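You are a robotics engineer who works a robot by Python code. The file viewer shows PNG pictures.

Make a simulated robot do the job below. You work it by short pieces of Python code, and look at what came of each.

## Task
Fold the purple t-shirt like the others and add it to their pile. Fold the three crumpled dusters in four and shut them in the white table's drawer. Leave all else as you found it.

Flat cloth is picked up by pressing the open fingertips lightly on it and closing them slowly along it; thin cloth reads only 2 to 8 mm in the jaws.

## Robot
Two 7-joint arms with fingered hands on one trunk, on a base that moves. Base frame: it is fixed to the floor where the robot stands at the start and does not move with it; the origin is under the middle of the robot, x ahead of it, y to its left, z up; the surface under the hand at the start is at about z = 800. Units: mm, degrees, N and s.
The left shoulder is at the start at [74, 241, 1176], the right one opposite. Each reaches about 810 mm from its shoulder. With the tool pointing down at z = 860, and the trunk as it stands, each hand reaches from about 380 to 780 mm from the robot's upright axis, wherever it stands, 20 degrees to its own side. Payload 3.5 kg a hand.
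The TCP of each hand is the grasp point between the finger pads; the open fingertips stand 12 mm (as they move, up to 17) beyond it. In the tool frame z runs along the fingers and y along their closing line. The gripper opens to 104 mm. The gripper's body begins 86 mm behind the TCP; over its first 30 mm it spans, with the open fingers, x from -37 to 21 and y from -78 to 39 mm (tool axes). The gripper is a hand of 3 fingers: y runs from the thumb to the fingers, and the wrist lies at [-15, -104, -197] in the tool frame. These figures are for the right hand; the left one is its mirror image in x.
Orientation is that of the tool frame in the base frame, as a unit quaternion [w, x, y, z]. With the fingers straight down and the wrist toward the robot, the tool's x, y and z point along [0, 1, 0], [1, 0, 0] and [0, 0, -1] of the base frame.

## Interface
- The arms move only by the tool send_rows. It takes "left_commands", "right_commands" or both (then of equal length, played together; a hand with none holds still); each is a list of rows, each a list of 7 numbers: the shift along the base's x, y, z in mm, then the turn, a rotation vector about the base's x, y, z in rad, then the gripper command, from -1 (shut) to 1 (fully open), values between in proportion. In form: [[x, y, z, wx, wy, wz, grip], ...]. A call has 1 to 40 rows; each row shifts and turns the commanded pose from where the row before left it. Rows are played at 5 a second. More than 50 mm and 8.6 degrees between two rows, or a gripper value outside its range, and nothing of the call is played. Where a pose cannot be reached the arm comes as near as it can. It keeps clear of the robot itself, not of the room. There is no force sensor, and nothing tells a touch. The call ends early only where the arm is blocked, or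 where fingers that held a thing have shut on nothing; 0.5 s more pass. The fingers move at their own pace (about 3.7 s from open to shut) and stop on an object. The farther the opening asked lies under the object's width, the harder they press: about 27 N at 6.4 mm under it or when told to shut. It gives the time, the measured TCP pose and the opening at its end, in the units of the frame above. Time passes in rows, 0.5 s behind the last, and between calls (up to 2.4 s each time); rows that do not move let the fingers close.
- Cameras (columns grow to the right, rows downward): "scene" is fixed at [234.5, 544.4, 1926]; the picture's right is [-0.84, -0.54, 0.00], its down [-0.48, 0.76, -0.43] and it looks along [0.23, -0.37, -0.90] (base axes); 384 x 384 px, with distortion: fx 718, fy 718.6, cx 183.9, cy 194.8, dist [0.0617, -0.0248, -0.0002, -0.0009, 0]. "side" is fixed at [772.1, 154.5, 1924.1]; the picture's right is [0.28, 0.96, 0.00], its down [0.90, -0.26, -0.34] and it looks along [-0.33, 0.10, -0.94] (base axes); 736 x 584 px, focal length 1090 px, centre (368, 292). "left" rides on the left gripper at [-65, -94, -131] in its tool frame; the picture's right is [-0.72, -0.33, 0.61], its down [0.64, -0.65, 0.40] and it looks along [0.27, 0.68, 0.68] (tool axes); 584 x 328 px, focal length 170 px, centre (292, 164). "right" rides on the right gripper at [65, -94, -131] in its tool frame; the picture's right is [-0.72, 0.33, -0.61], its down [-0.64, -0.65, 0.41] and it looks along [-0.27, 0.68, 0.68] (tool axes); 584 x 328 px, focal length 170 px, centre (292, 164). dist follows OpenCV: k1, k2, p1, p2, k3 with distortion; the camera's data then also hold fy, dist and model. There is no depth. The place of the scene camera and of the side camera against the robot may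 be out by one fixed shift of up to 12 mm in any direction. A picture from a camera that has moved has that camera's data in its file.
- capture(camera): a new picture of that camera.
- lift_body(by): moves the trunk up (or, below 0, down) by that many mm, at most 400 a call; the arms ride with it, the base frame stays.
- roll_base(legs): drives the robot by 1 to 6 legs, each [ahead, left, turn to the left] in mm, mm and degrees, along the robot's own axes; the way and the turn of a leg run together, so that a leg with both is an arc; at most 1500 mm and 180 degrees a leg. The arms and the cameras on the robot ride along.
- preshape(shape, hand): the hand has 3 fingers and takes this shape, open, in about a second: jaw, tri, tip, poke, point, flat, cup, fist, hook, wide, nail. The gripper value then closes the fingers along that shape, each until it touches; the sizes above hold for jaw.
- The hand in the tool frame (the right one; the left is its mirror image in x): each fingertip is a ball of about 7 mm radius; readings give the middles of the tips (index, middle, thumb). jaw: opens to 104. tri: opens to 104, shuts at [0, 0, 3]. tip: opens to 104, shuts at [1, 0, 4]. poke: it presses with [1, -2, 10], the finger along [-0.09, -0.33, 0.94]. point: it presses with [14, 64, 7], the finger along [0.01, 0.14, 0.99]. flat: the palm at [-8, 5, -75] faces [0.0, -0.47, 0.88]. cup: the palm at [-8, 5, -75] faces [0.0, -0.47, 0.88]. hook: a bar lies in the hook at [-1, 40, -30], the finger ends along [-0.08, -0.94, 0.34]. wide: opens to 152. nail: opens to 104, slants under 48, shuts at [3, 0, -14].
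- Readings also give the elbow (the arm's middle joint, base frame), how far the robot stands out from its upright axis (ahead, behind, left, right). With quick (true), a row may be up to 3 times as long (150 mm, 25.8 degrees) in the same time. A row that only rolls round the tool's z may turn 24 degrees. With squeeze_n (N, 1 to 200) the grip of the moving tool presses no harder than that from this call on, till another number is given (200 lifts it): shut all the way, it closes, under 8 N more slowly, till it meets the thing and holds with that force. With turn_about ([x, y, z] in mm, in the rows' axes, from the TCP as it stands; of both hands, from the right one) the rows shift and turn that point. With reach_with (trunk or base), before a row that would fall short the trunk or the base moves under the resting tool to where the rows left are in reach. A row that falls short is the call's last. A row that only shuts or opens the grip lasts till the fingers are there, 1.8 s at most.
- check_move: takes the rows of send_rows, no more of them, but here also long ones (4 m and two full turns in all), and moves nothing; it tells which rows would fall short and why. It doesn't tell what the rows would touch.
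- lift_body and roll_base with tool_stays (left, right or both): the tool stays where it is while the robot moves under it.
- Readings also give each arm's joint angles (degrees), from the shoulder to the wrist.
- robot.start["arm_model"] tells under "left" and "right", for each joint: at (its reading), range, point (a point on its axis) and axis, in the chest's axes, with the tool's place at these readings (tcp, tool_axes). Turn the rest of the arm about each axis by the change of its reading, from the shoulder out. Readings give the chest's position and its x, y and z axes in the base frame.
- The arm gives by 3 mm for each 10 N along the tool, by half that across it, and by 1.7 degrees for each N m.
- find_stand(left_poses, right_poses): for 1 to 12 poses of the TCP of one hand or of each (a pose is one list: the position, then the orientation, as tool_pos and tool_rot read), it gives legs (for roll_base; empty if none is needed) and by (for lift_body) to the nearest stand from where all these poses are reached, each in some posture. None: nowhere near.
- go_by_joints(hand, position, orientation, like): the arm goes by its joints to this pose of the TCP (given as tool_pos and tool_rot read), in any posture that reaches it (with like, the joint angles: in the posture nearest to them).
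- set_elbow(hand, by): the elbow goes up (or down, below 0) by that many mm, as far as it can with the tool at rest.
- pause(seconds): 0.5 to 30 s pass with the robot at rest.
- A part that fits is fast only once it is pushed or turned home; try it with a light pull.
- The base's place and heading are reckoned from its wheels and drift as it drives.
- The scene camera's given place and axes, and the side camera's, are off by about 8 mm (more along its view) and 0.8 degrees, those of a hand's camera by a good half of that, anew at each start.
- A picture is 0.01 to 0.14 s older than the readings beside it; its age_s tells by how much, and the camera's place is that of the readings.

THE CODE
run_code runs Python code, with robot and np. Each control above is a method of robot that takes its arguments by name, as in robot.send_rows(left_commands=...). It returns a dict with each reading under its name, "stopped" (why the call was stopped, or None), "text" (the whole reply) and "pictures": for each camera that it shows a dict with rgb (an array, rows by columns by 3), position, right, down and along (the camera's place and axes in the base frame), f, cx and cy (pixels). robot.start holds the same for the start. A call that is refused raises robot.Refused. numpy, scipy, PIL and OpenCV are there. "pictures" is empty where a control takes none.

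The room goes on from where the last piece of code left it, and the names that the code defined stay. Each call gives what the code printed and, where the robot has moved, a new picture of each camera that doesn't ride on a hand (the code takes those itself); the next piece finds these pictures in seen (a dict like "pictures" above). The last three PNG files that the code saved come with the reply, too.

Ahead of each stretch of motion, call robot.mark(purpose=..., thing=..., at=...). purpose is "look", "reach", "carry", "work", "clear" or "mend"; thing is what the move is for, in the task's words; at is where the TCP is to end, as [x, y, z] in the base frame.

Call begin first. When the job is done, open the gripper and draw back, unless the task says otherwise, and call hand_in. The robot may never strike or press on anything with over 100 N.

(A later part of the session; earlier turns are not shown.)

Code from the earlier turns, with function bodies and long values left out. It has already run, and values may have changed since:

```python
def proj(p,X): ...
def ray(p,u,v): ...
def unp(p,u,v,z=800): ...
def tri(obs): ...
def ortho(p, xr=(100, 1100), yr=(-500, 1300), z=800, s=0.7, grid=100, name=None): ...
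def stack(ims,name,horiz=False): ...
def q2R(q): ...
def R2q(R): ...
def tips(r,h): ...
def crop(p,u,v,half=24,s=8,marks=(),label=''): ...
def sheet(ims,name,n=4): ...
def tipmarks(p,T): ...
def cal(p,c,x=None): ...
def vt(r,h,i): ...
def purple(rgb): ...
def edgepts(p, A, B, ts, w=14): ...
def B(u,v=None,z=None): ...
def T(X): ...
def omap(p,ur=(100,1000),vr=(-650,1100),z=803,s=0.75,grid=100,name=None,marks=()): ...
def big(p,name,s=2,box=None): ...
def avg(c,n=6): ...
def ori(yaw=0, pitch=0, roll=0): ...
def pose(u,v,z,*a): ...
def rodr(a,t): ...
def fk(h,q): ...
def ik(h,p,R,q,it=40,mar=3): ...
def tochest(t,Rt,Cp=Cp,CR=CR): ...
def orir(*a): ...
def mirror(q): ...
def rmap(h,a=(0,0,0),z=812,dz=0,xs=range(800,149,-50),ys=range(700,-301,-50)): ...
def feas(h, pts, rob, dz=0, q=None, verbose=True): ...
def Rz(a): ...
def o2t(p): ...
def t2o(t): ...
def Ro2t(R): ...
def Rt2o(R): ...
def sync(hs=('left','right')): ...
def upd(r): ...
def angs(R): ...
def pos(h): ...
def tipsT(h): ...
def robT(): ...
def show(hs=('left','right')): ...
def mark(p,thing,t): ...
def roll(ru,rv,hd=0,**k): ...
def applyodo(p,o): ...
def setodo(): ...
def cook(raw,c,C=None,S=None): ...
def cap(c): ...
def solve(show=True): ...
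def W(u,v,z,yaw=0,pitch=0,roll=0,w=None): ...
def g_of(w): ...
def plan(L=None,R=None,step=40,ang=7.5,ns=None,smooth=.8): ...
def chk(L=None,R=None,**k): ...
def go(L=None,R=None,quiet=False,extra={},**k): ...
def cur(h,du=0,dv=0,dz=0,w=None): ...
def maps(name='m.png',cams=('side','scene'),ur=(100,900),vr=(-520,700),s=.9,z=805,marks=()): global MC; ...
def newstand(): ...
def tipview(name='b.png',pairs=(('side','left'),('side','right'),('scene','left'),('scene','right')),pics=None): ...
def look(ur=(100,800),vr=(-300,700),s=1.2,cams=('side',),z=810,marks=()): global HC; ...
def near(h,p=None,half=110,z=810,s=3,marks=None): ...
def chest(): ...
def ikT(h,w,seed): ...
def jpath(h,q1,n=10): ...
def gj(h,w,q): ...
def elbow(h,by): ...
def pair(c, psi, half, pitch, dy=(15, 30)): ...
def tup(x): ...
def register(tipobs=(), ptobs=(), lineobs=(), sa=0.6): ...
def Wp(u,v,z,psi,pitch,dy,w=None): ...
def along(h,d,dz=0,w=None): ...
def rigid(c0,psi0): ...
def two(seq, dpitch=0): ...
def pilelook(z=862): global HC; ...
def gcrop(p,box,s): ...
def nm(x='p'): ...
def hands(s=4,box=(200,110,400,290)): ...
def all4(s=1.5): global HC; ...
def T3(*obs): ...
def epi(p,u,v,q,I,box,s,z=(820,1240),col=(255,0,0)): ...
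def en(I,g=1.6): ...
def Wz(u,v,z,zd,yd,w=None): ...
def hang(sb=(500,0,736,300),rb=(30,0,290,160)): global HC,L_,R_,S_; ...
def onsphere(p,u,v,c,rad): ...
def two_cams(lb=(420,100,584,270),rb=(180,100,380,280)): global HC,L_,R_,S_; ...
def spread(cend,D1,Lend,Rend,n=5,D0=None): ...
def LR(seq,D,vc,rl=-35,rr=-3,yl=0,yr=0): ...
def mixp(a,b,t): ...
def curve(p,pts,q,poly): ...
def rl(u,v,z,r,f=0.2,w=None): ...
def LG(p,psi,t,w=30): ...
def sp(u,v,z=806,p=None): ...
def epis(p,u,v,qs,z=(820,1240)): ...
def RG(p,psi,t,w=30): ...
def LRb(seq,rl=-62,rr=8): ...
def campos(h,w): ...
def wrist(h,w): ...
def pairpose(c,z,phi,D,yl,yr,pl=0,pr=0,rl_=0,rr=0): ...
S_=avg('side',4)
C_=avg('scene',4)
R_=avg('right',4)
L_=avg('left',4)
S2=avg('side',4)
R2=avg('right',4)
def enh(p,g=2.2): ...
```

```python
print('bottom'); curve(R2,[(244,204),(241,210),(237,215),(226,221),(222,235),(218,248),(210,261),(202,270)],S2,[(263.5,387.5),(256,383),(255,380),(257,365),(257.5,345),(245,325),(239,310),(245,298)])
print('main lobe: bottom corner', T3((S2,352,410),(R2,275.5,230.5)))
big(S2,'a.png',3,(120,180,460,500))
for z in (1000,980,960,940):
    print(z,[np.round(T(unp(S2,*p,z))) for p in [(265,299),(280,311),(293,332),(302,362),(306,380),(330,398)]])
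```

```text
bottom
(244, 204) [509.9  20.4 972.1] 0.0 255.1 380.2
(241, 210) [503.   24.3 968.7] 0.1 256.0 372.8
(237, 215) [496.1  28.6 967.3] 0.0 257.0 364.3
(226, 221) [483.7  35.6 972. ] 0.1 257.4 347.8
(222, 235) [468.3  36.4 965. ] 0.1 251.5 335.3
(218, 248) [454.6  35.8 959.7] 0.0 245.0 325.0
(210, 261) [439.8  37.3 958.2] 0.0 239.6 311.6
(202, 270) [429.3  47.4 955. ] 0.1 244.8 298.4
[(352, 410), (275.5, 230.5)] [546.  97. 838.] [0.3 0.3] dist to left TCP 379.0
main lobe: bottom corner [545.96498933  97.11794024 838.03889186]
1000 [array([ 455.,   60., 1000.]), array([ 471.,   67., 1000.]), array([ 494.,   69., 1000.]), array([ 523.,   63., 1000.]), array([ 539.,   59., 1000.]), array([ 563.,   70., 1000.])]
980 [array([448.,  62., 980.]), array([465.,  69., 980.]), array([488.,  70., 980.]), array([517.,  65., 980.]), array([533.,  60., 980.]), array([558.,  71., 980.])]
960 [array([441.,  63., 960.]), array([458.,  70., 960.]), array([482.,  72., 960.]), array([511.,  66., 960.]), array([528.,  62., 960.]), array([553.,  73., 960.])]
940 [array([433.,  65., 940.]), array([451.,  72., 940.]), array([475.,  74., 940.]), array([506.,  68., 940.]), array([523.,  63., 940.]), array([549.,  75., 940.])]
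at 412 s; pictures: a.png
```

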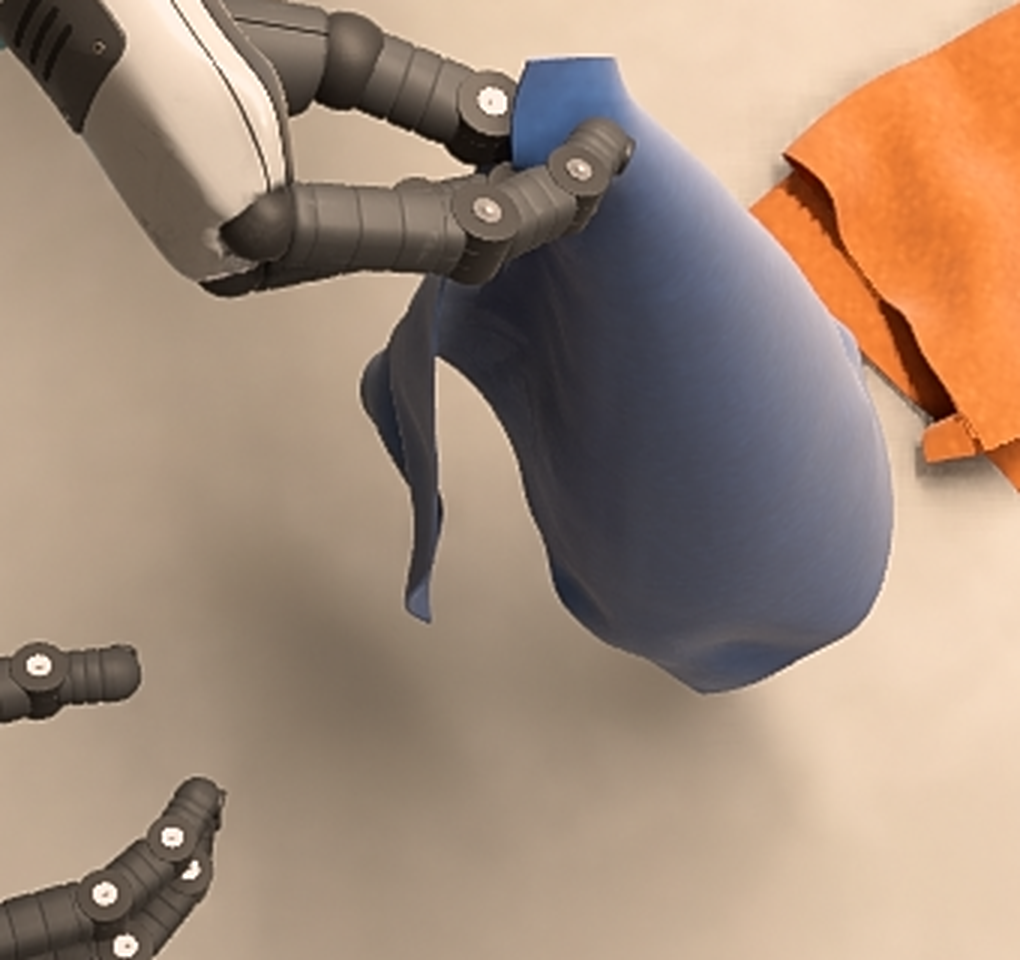

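```python
Lw=[W(540,91,1215,-45,22,60,w=0)]
Rw=[RG((533,-20,985),30,15,32)]
chk(Lw,Rw,ns=[10])
print(wrist('right',Rw[0]), campos('right',Rw[0]), wrist('left',Lw[0]), campos('left',Lw[0]))
```

```text
10 rows: every row is in reach
[ 540.01819473 -240.15586986 1021.49846449] [ 506.4501347  -162.01428437 1081.69047362] [ 336.94076654  128.67473247 1299.83844787] [ 367.87482173  111.53136201 1201.83238134]
at 412 s; pictures: scene, side
```

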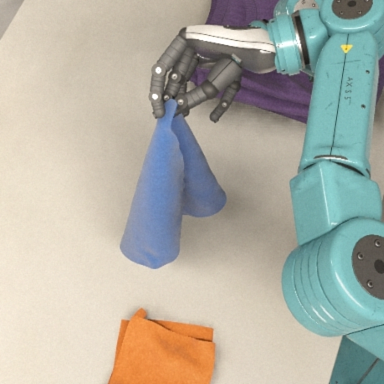

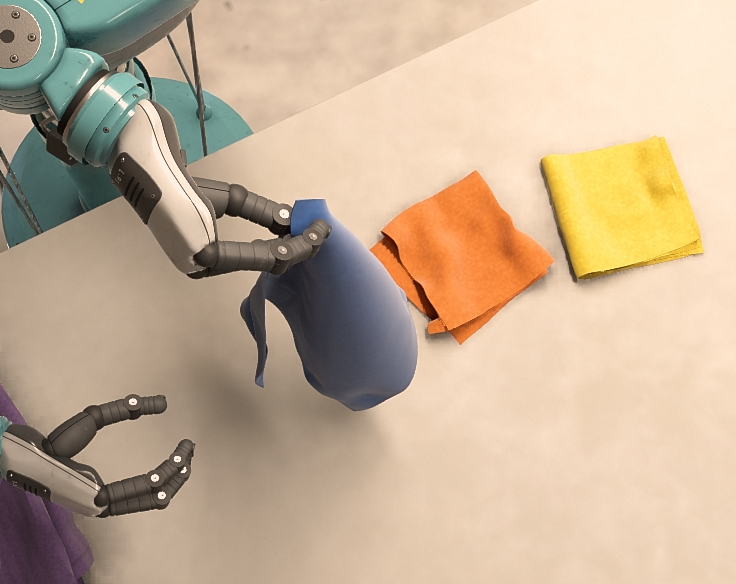

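```python
mark('reach','blue duster, second corner',(505,35,985))
go(Lw,Rw,ns=[11])
S_=avg('side',2); R_=avg('right',2)
big(S_,'a.png',3,(150,180,490,500))
```

```text
t 415.0 stopped None rob [-81.5  19.2  -0.6] chest z 1178.0
  left [ 538.3   92.  1215.1] [-44.8  22.2  60.5] w 0.0 err [-1.7  1.   0.1] tipz [1207.8 1222.6 1214. ] q [120  32 -91 109  39 -62  13]
  right [532.2 -18.4 984.6] [30.2  0.3 75.4] w 32.6 err [-0.8  1.6 -0.4] tipz [990.  972.4 984.3] q [ 71  12 -42  34 121 -71  -8]
at 416 s; pictures: scene, side, a.png
```

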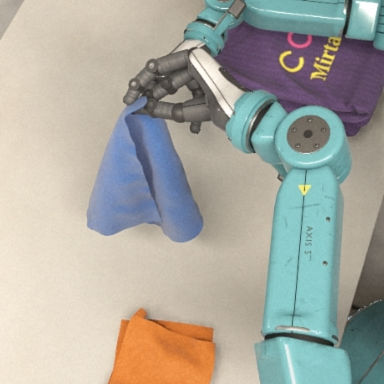

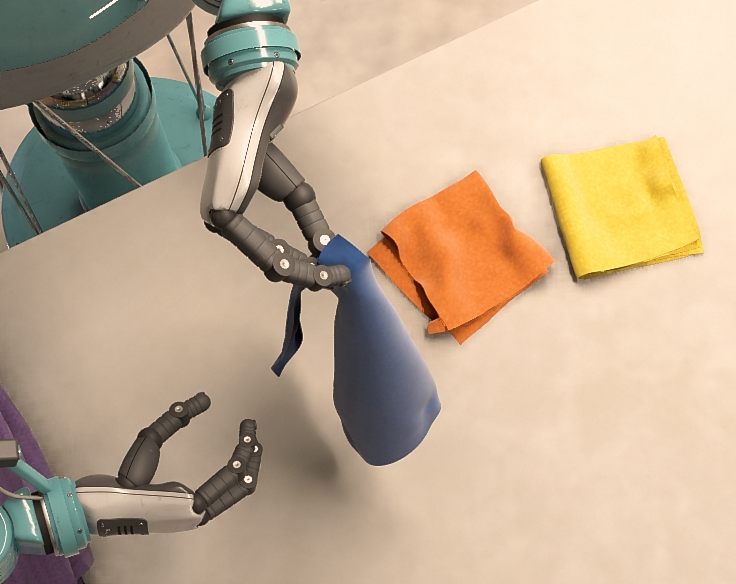

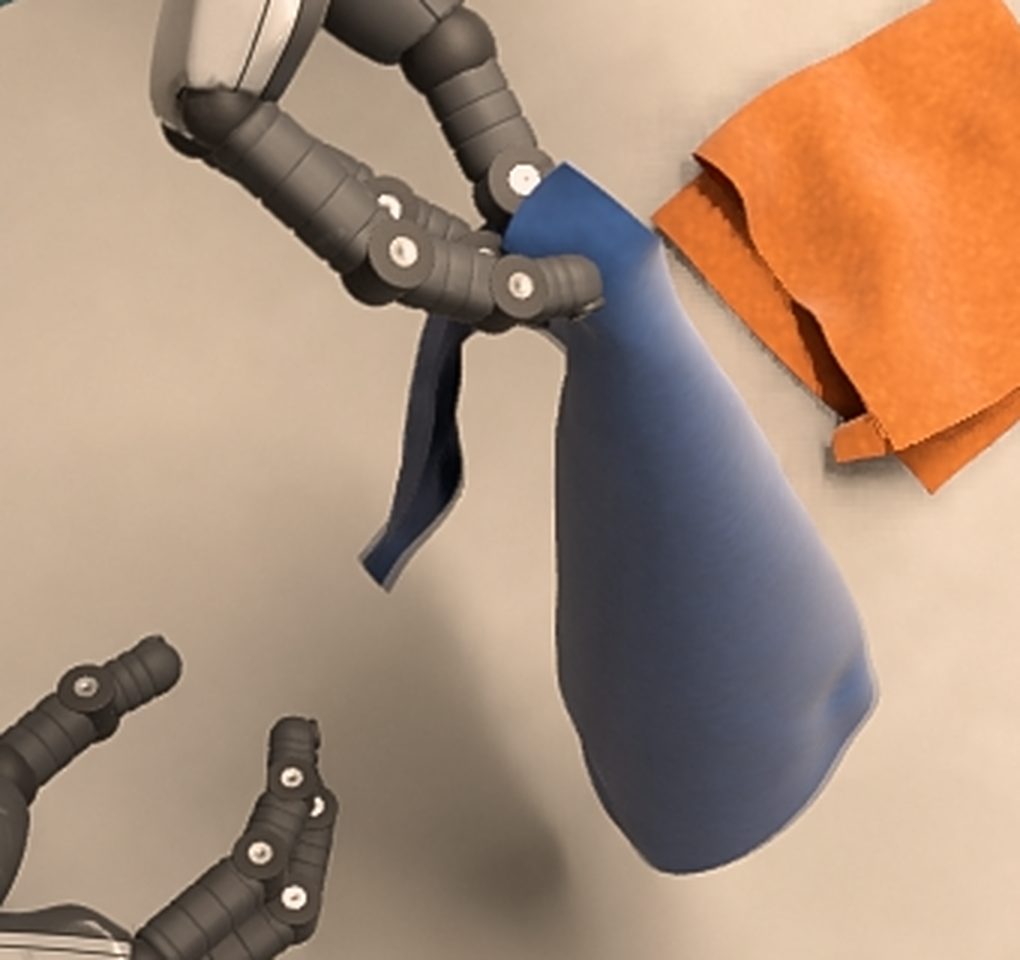

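```python
S2=avg('side',3); R2=avg('right',3)
stack([gcrop(S2,(180,270,350,450),5), gcrop(enh(R2,1.8),(170,120,340,300),5)],'a.png',horiz=True)
```

```text
at 417 s; pictures: a.png
```

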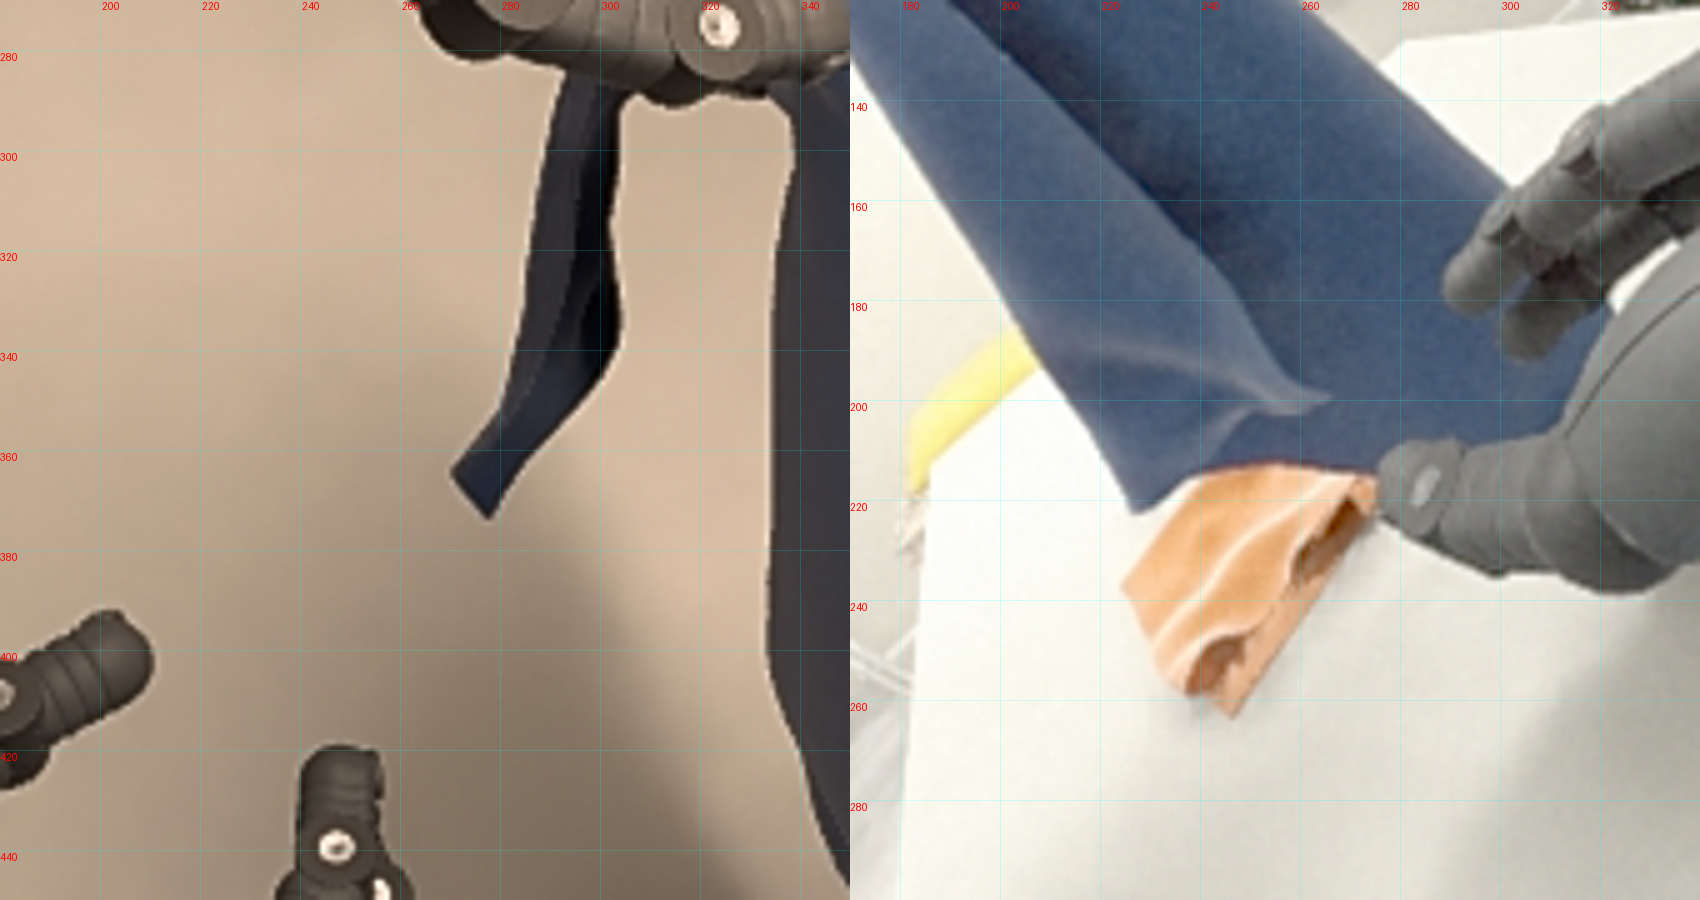

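```python
print(T3((S2,277.5,373.5),(R2,266,199.5)))
print('hem'); curve(R2,[(259,196),(254,188),(247,176),(238,165),(220,149),(200,130)],S2,[(277.5,373.5),(277.5,368),(279.5,360),(283,352),(289,340),(294,323),(297,290)])
print('bottom'); curve(R2,[(259,202.5),(249,202.5),(244,207),(239,214)],S2,[(277.5,373.5),(270.5,364.5),(280,353),(290,352),(303,340),(302,315),(304,290)])
tp=tipsT('right'); print(tp)
for t in tp: print(proj(S2,B(t)), proj(R2,B(t)))
for z in (1020,1000,980,960):
    print(z,[np.round(T(unp(S2,*p,z))) for p in [(338,300),(335,330),(334,370),(334,400),(345,440)]])
```

```text
[(277.5, 373.5), (266, 199.5)] [514.  41. 970.] [0.3 0.3] dist to left TCP 251.0
[513.71308306  40.90839148 970.3496508 ]
hem
(259, 196) [510.8  43.4 980. ] 0.0 277.8 366.9
(254, 188) [513.4  43.7 993.1] 0.0 278.2 365.2
(247, 176) [ 517.4   43.8 1011.3] 0.0 278.7 363.3
(238, 165) [ 518.8   46.4 1028.6] 0.0 280.5 357.8
(220, 149) [ 517.1   56.9 1054.9] 0.1 288.4 341.2
(200, 130) [ 516.1   64.2 1084.4] 0.0 293.3 325.3
bottom
(259, 202.5) [504.9  39.  975.7] 0.1 270.7 364.8
(249, 202.5) [495.4  75.8 968.1] 0.1 303.0 340.0
(244, 207) [485.9  80.1 966.6] 0.1 302.6 329.7
(239, 214) [473.2  85.8 961.6] 0.1 302.1 316.7
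[[550.08557648  -1.75546654 990.01053324]
 [551.66845516  -5.87085599 972.44072776]
 [509.28402317 -27.87949393 984.25046022]]
[250.54671405 426.00212264] [292.35403139 176.3545506 ]
[249.22729166 434.13415084] [303.31931304 186.56672362]
[204.1543047  401.10490233] [280.65620055 216.2865157 ]
1020 [array([ 493.,  115., 1020.]), array([ 516.,  100., 1020.]), array([ 548.,   82., 1020.]), array([ 571.,   70., 1020.]), array([ 606.,   62., 1020.])]
1000 [array([ 487.,  118., 1000.]), array([ 510.,  102., 1000.]), array([ 542.,   84., 1000.]), array([ 566.,   72., 1000.]), array([ 602.,   64., 1000.])]
980 [array([480., 120., 980.]), array([504., 105., 980.]), array([537.,  86., 980.]), array([561.,  74., 980.]), array([598.,  66., 980.])]
960 [array([474., 123., 960.]), array([498., 107., 960.]), array([532.,  88., 960.]), array([557.,  75., 960.]), array([594.,  67., 960.])]
at 417 s; pictures: none, as the robot has not moved
```

```python
Rw=[RG((526,20,987),30,15,32),RG((505,58,988),30,15,32)]
go(None,Rw,ns=[3,4])
S_=avg('side',2); R_=avg('right',2)
stack([gcrop(S_,(200,260,370,440),5), gcrop(enh(R_,1.8),(200,110,370,290),5)],'a.png',horiz=True)
```

```text
t 419.3 stopped None rob [-81.4  19.2  -0.6] chest z 1178.4
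  right [505.   60.  987.3] [29.7 -0.2 75.3] w 32.6 err [-0.1  2.  -0.7] tipz [992.6 975.1 987. ] q [ 66  11 -48  51 118 -58   2]
at 419 s; pictures: scene, side, a.png
```

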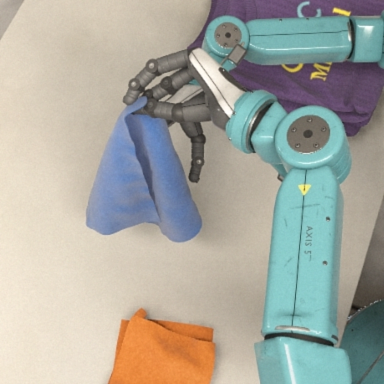

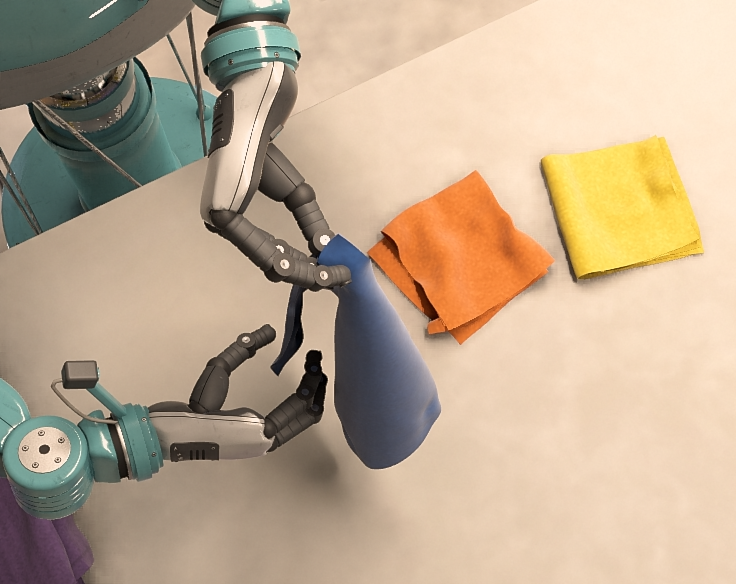

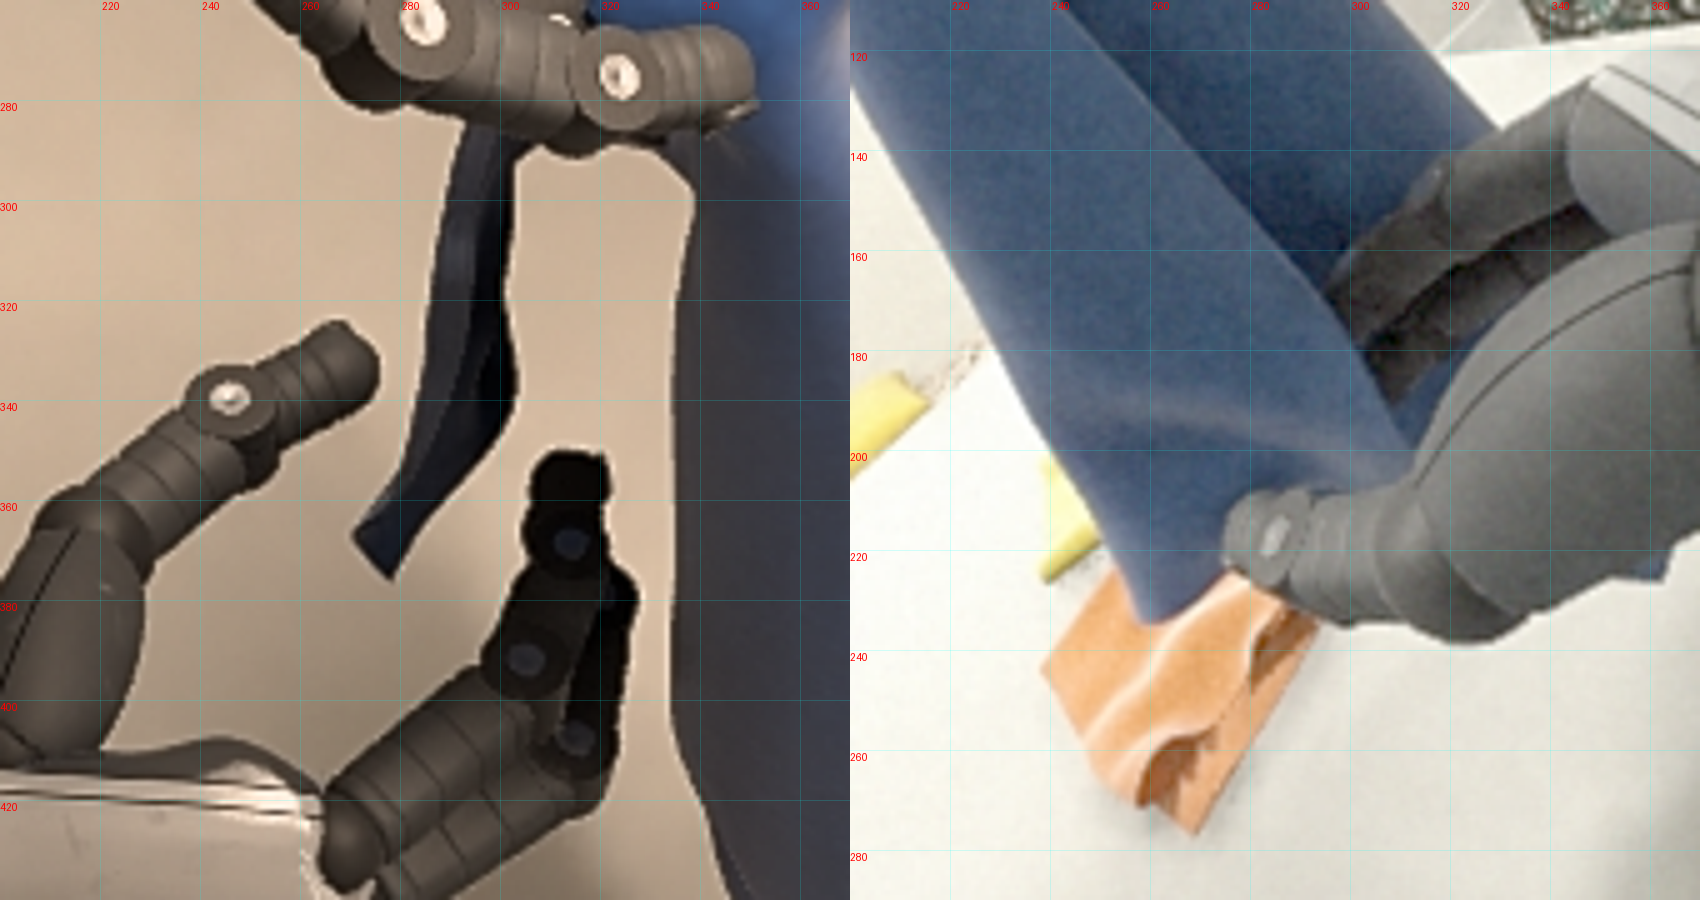

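```python
go(None,[RG((506,56,988),30,15,0)],ns=[2])
go(None,[RG((506,56,988),30,15,0)],ns=[1])
S_=avg('side',2); R_=avg('right',2)
stack([gcrop(S_,(200,260,370,440),5), gcrop(enh(R_,1.8),(200,110,370,290),5)],'a.png',horiz=True)
```

```text
t 420.2 stopped None rob [-81.4  19.2  -0.6] chest z 1178.4
  right [505.6  57.5 987.2] [29.7 -0.2 75.3] w 17.9 err [-0.4  1.5 -0.8] tipz [991.9 975.7 986.6] q [ 66  12 -48  51 118 -58   2]
t 421.0 stopped None rob [-81.4  19.2  -0.6] chest z 1178.4
  right [505.5  57.6 987.3] [30.4  0.5 75.3] w 0.0 err [-0.5  1.6 -0.7] tipz [991.6 975.3 985.4] q [ 66  12 -48  51 118 -58   2]
at 422 s; pictures: scene, side, a.png
```

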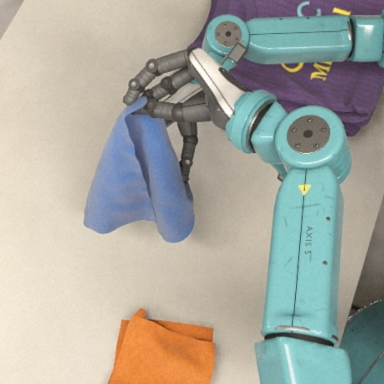

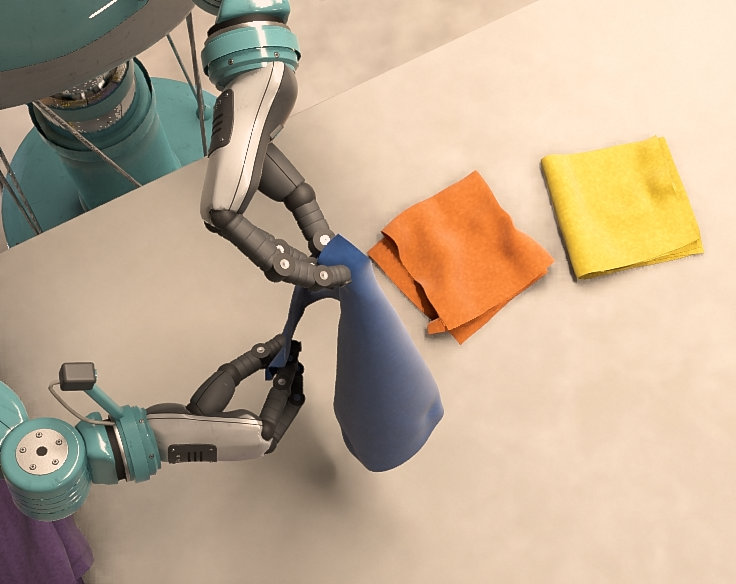

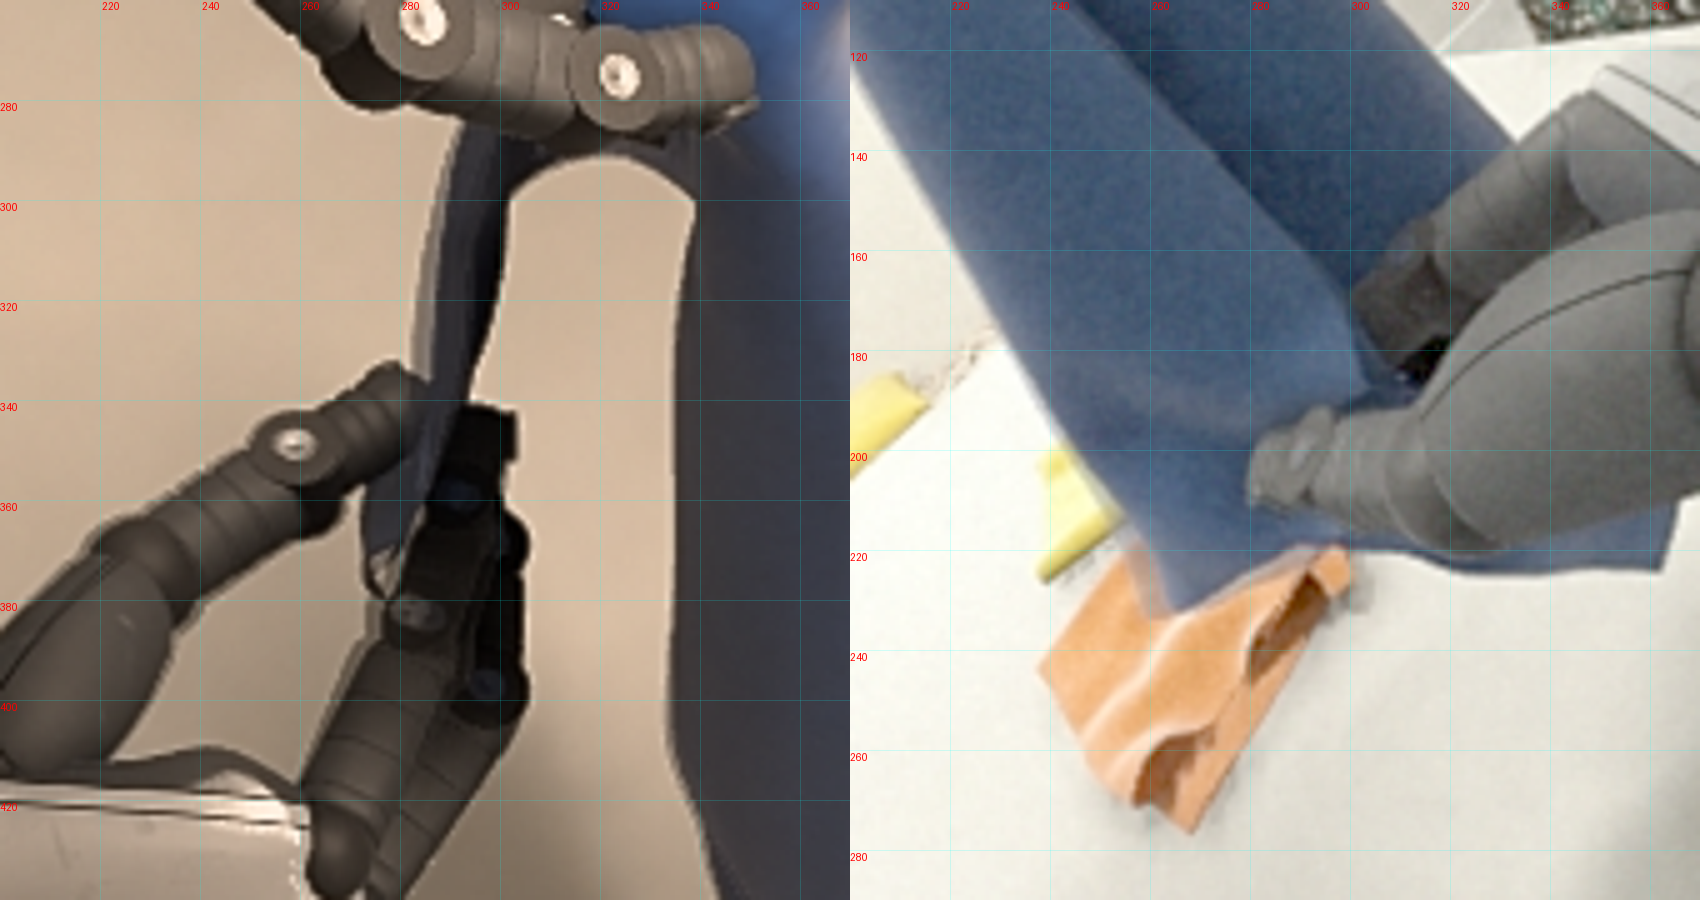

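```python
Ls,Rs=spread((575,15,1118),238,(0,20,-18),(0,22,14))
for l,r in zip(Ls,Rs):
    print(np.round(l['p']),np.round(r['p']),round(np.linalg.norm(np.array(l['p'])-np.array(r['p']))), np.round(wrist('left',l)),np.round(wrist('right',r)))
chk(Ls,Rs,ns=[3]*5)
```

```text
[ 549.  110. 1206.] [ 518.   14. 1003.] 226 [ 351.  144. 1305.] [ 487. -193. 1080.]
[ 556.  124. 1191.] [ 531.  -23. 1025.] 223 [ 366.  158. 1303.] [ 460. -205. 1133.]
[ 563.  133. 1171.] [ 545.  -56. 1052.] 224 [ 381.  173. 1294.] [ 436. -201. 1181.]
[ 569.  137. 1147.] [ 560.  -84. 1083.] 230 [ 396.  186. 1279.] [ 416. -183. 1222.]
[ 575.  134. 1118.] [ 575. -104. 1118.] 238 [ 410.  194. 1256.] [ 405. -153. 1254.]
15 rows: every row is in reach
at 424 s; pictures: scene, side
```

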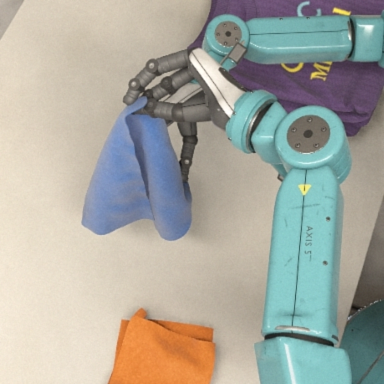

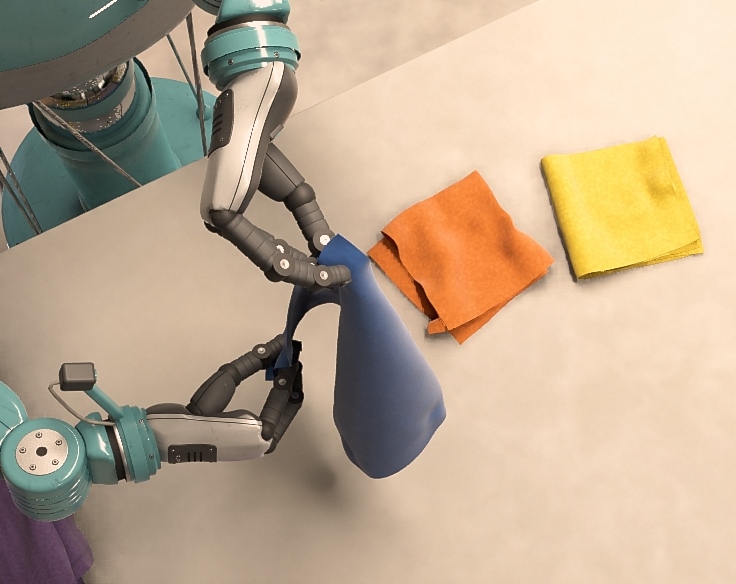

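```python
Ls,Rs=spread((575,4,1118),238,(0,20,-18),(0,22,14))
mark('work','blue duster: spread it between both hands',(575,4,1118))
go(Ls,Rs,ns=[3]*5)
all4()
```

```text
t 427.7 stopped None rob [-81.4  19.2  -0.6] chest z 1177.9
  left [ 574.1  123.9 1117.5] [ -0.   20.  -17.7] w 0.0 err [-0.9  0.9 -0.5] tipz [1116.4 1110.9 1113. ] q [ 99  35 -75  96  46 -67  75]
  right [ 575.6 -113.8 1117.4] [ 0.  22.  14.2] w 0.0 err [ 0.6  1.2 -0.6] tipz [1116.2 1110.9 1112.3] q [ 95  36 -70  97  42 -69  70]
at 428 s; pictures: scene, side, a133.png
```

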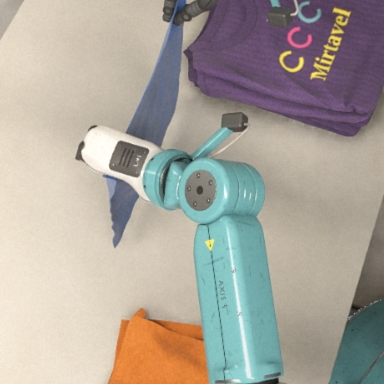

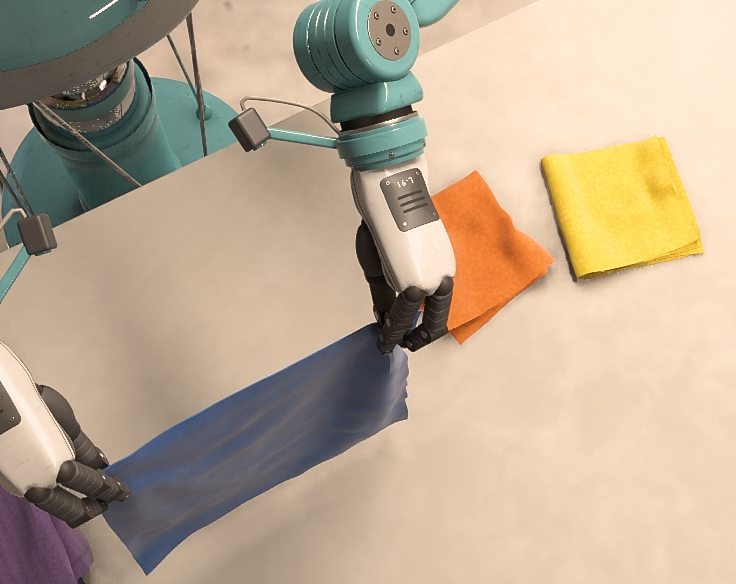

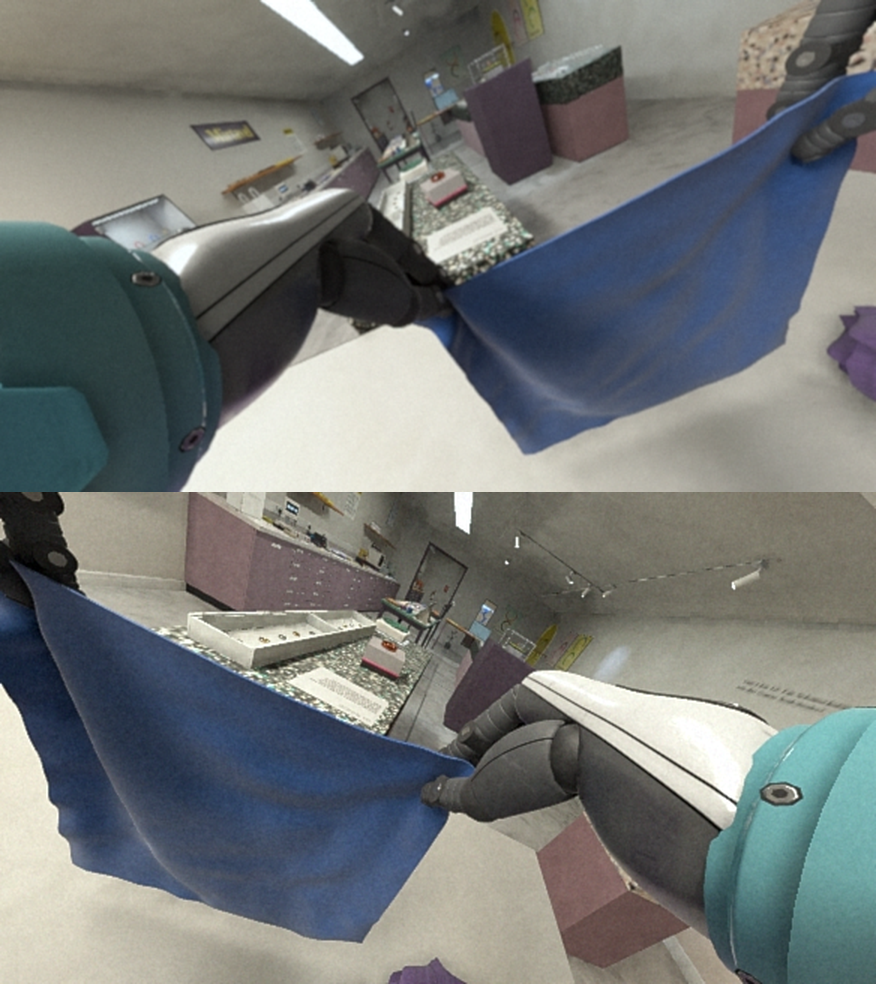

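```python
S_=avg('side',3); R_=avg('right',3); L_=avg('left',3); C_=avg('scene',3)
stack([gcrop(enh(L_,1.5),(250,30,584,328),3), gcrop(enh(R_,1.5),(0,30,334,328),3)],'a.png',horiz=True)
stack([gcrop(S_,(80,290,440,584),3)],'b.png')
```

```text
at 429 s; pictures: b.png
```

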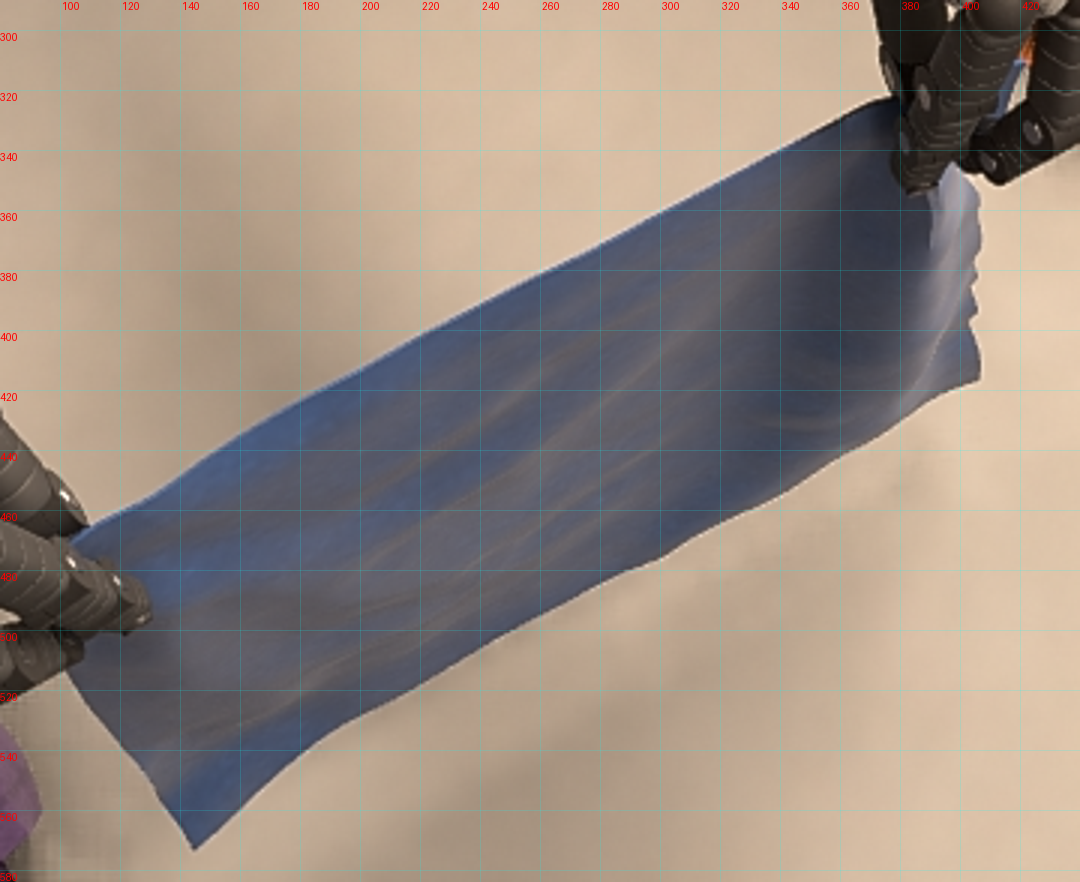

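```python
stack([gcrop(enh(L_,1.5),(250,30,584,328),2.5), gcrop(enh(R_,1.5),(0,30,334,328),2.5)],'a.png',horiz=True) if False else None
a=gcrop(enh(L_,1.5),(250,30,584,328),3); b=gcrop(enh(R_,1.5),(0,30,334,328),3)
a.save('c1.png'); b.save('c2.png')
```

```text
at 429 s; pictures: c1.png, c2.png
```

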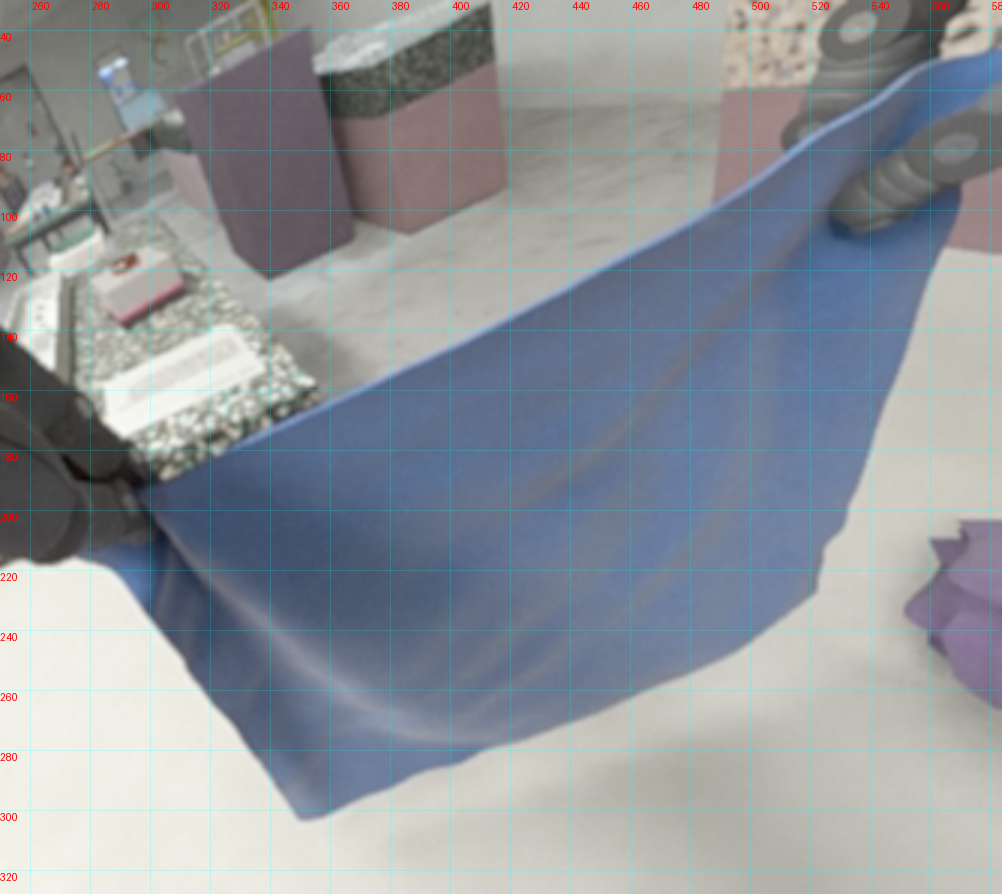

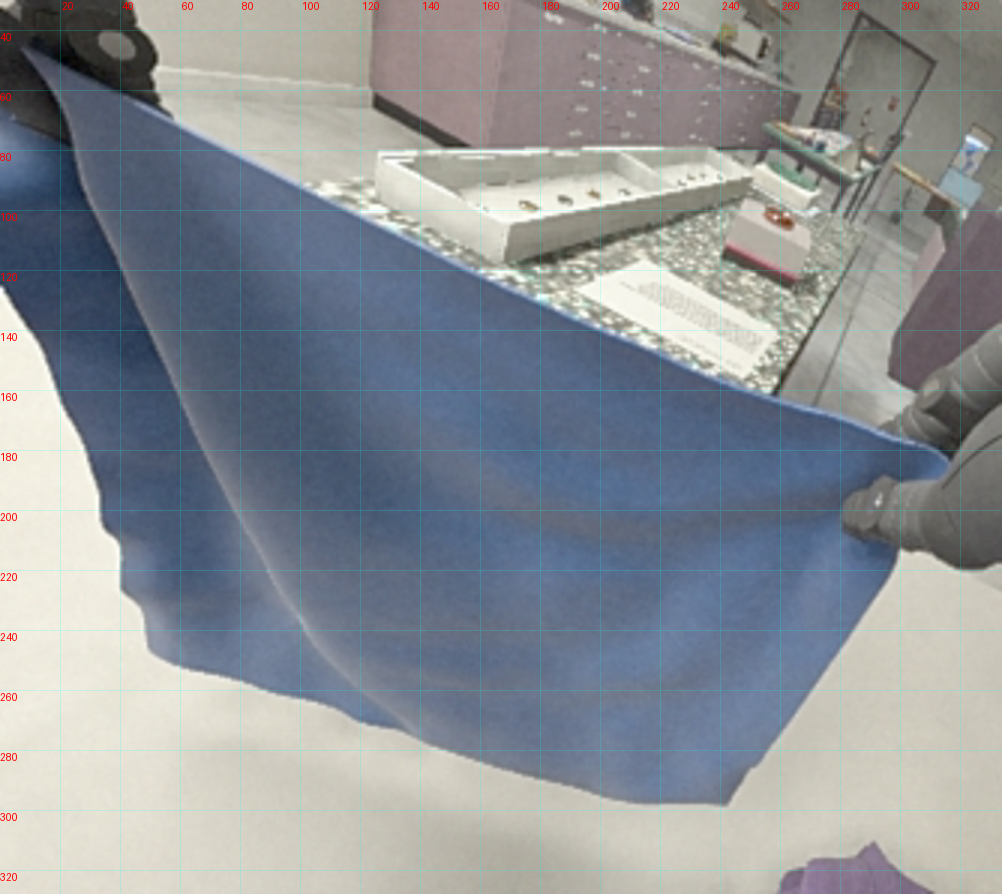

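```python
print(T3((S_,145,573),(R_,242,298.5),(L_,522,227)))
print(T3((S_,406.5,416),(R_,49,247),(L_,350,303)))
curve(R_,[(60,71),(100,91),(150,117),(200,138),(250,159),(290,173)],S_,[(375,322),(340,340),(280,371),(220,402),(160,435),(130,456),(105,468)])
seq=[(622,1105,24),(608,1065,22),(520,985,18),(410,900,12),(322,850,8)]
Ll,Rl=LR(seq,240,4,rl=-20,rr=14)
chk(Ll,Rl,ns=[2,2,4,5,4])
```

```text
[(145, 573), (242, 298.5), (522, 227)] [ 591. -156.  863.] [8.5 3.5 8.8] dist to left TCP 379.0
[ 591.01931697 -156.40764305  862.62373653]
[(406.5, 416), (49, 247), (350, 303)] [576. 144. 838.] [0.9 1.3 0.5] dist to left TCP 281.0
[576.41354712 143.56955943 837.52454661]
(60, 71) [ 559.4   83.6 1134.9] 0.2 337.9 341.1
(100, 91) [ 559.3   55.9 1135.3] 0.2 304.8 358.2
(150, 117) [ 559.4   19.6 1134.9] 0.2 261.4 380.6
(200, 138) [ 560.7  -18.4 1137.7] 0.4 215.9 404.3
(250, 159) [ 562.8  -61.6 1140.7] 0.4 162.1 433.9
(290, 173) [ 567.4  -97.9 1144.2] 0.1 117.9 461.8
17 rows: every row is in reach
at 429 s; pictures: scene, side
```

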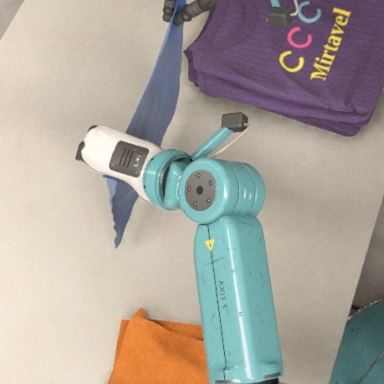

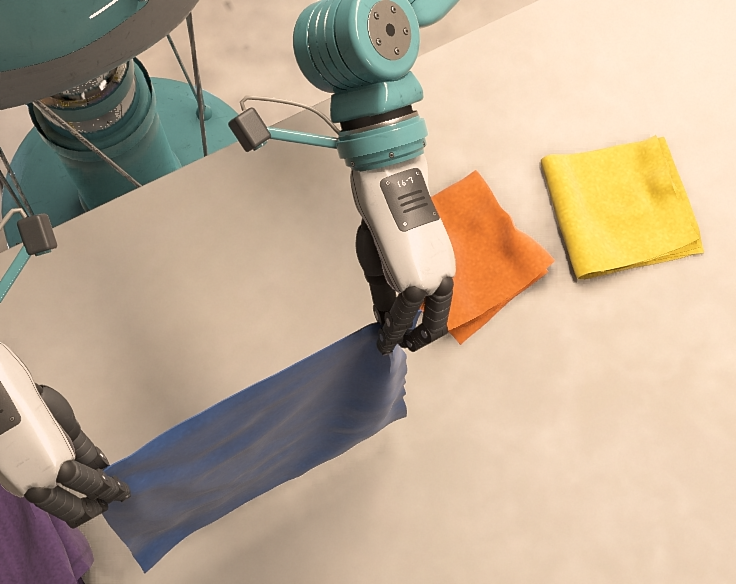

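```python
def offs(Rl,o):
    out=[]
    for w,(du,dz) in zip(Rl,o):
        w=dict(w); w['p']=np.array(w['p'],float)+np.array([du,0,dz]); out.append(w)
    return out
Ll,Rl=LR(seq,240,6,rl=-20,rr=14)
Rl=offs(Rl,[(0,-11),(1,-11),(5,-9),(9,-5),(11,-2)])
mark('work','blue duster: lay it flat',(322,6,850))
go(Ll,Rl,ns=[3,2,4,5,4])
S_=avg('side',3)
look((200,800),(-250,350),1.6)
```

```text
t 432.8 stopped None rob [-81.4  19.2  -0.6] chest z 1177.7
  left [320.2 126.2 849.8] [ -0.    8.  -19.9] w 0.0 err [-1.8  0.1 -0.2] tipz [848.6 842.3 846.1] q [ 60  52 -90 139   4 -73 105]
  right [ 332.8 -113.4  847.3] [-0.2 10.3 14. ] w 0.0 err [-0.2  0.6 -0.7] tipz [845.1 841.1 843.4] q [ 57  52 -86 137   4 -76  97]
at 434 s; pictures: scene, side, m.png, a.png
```

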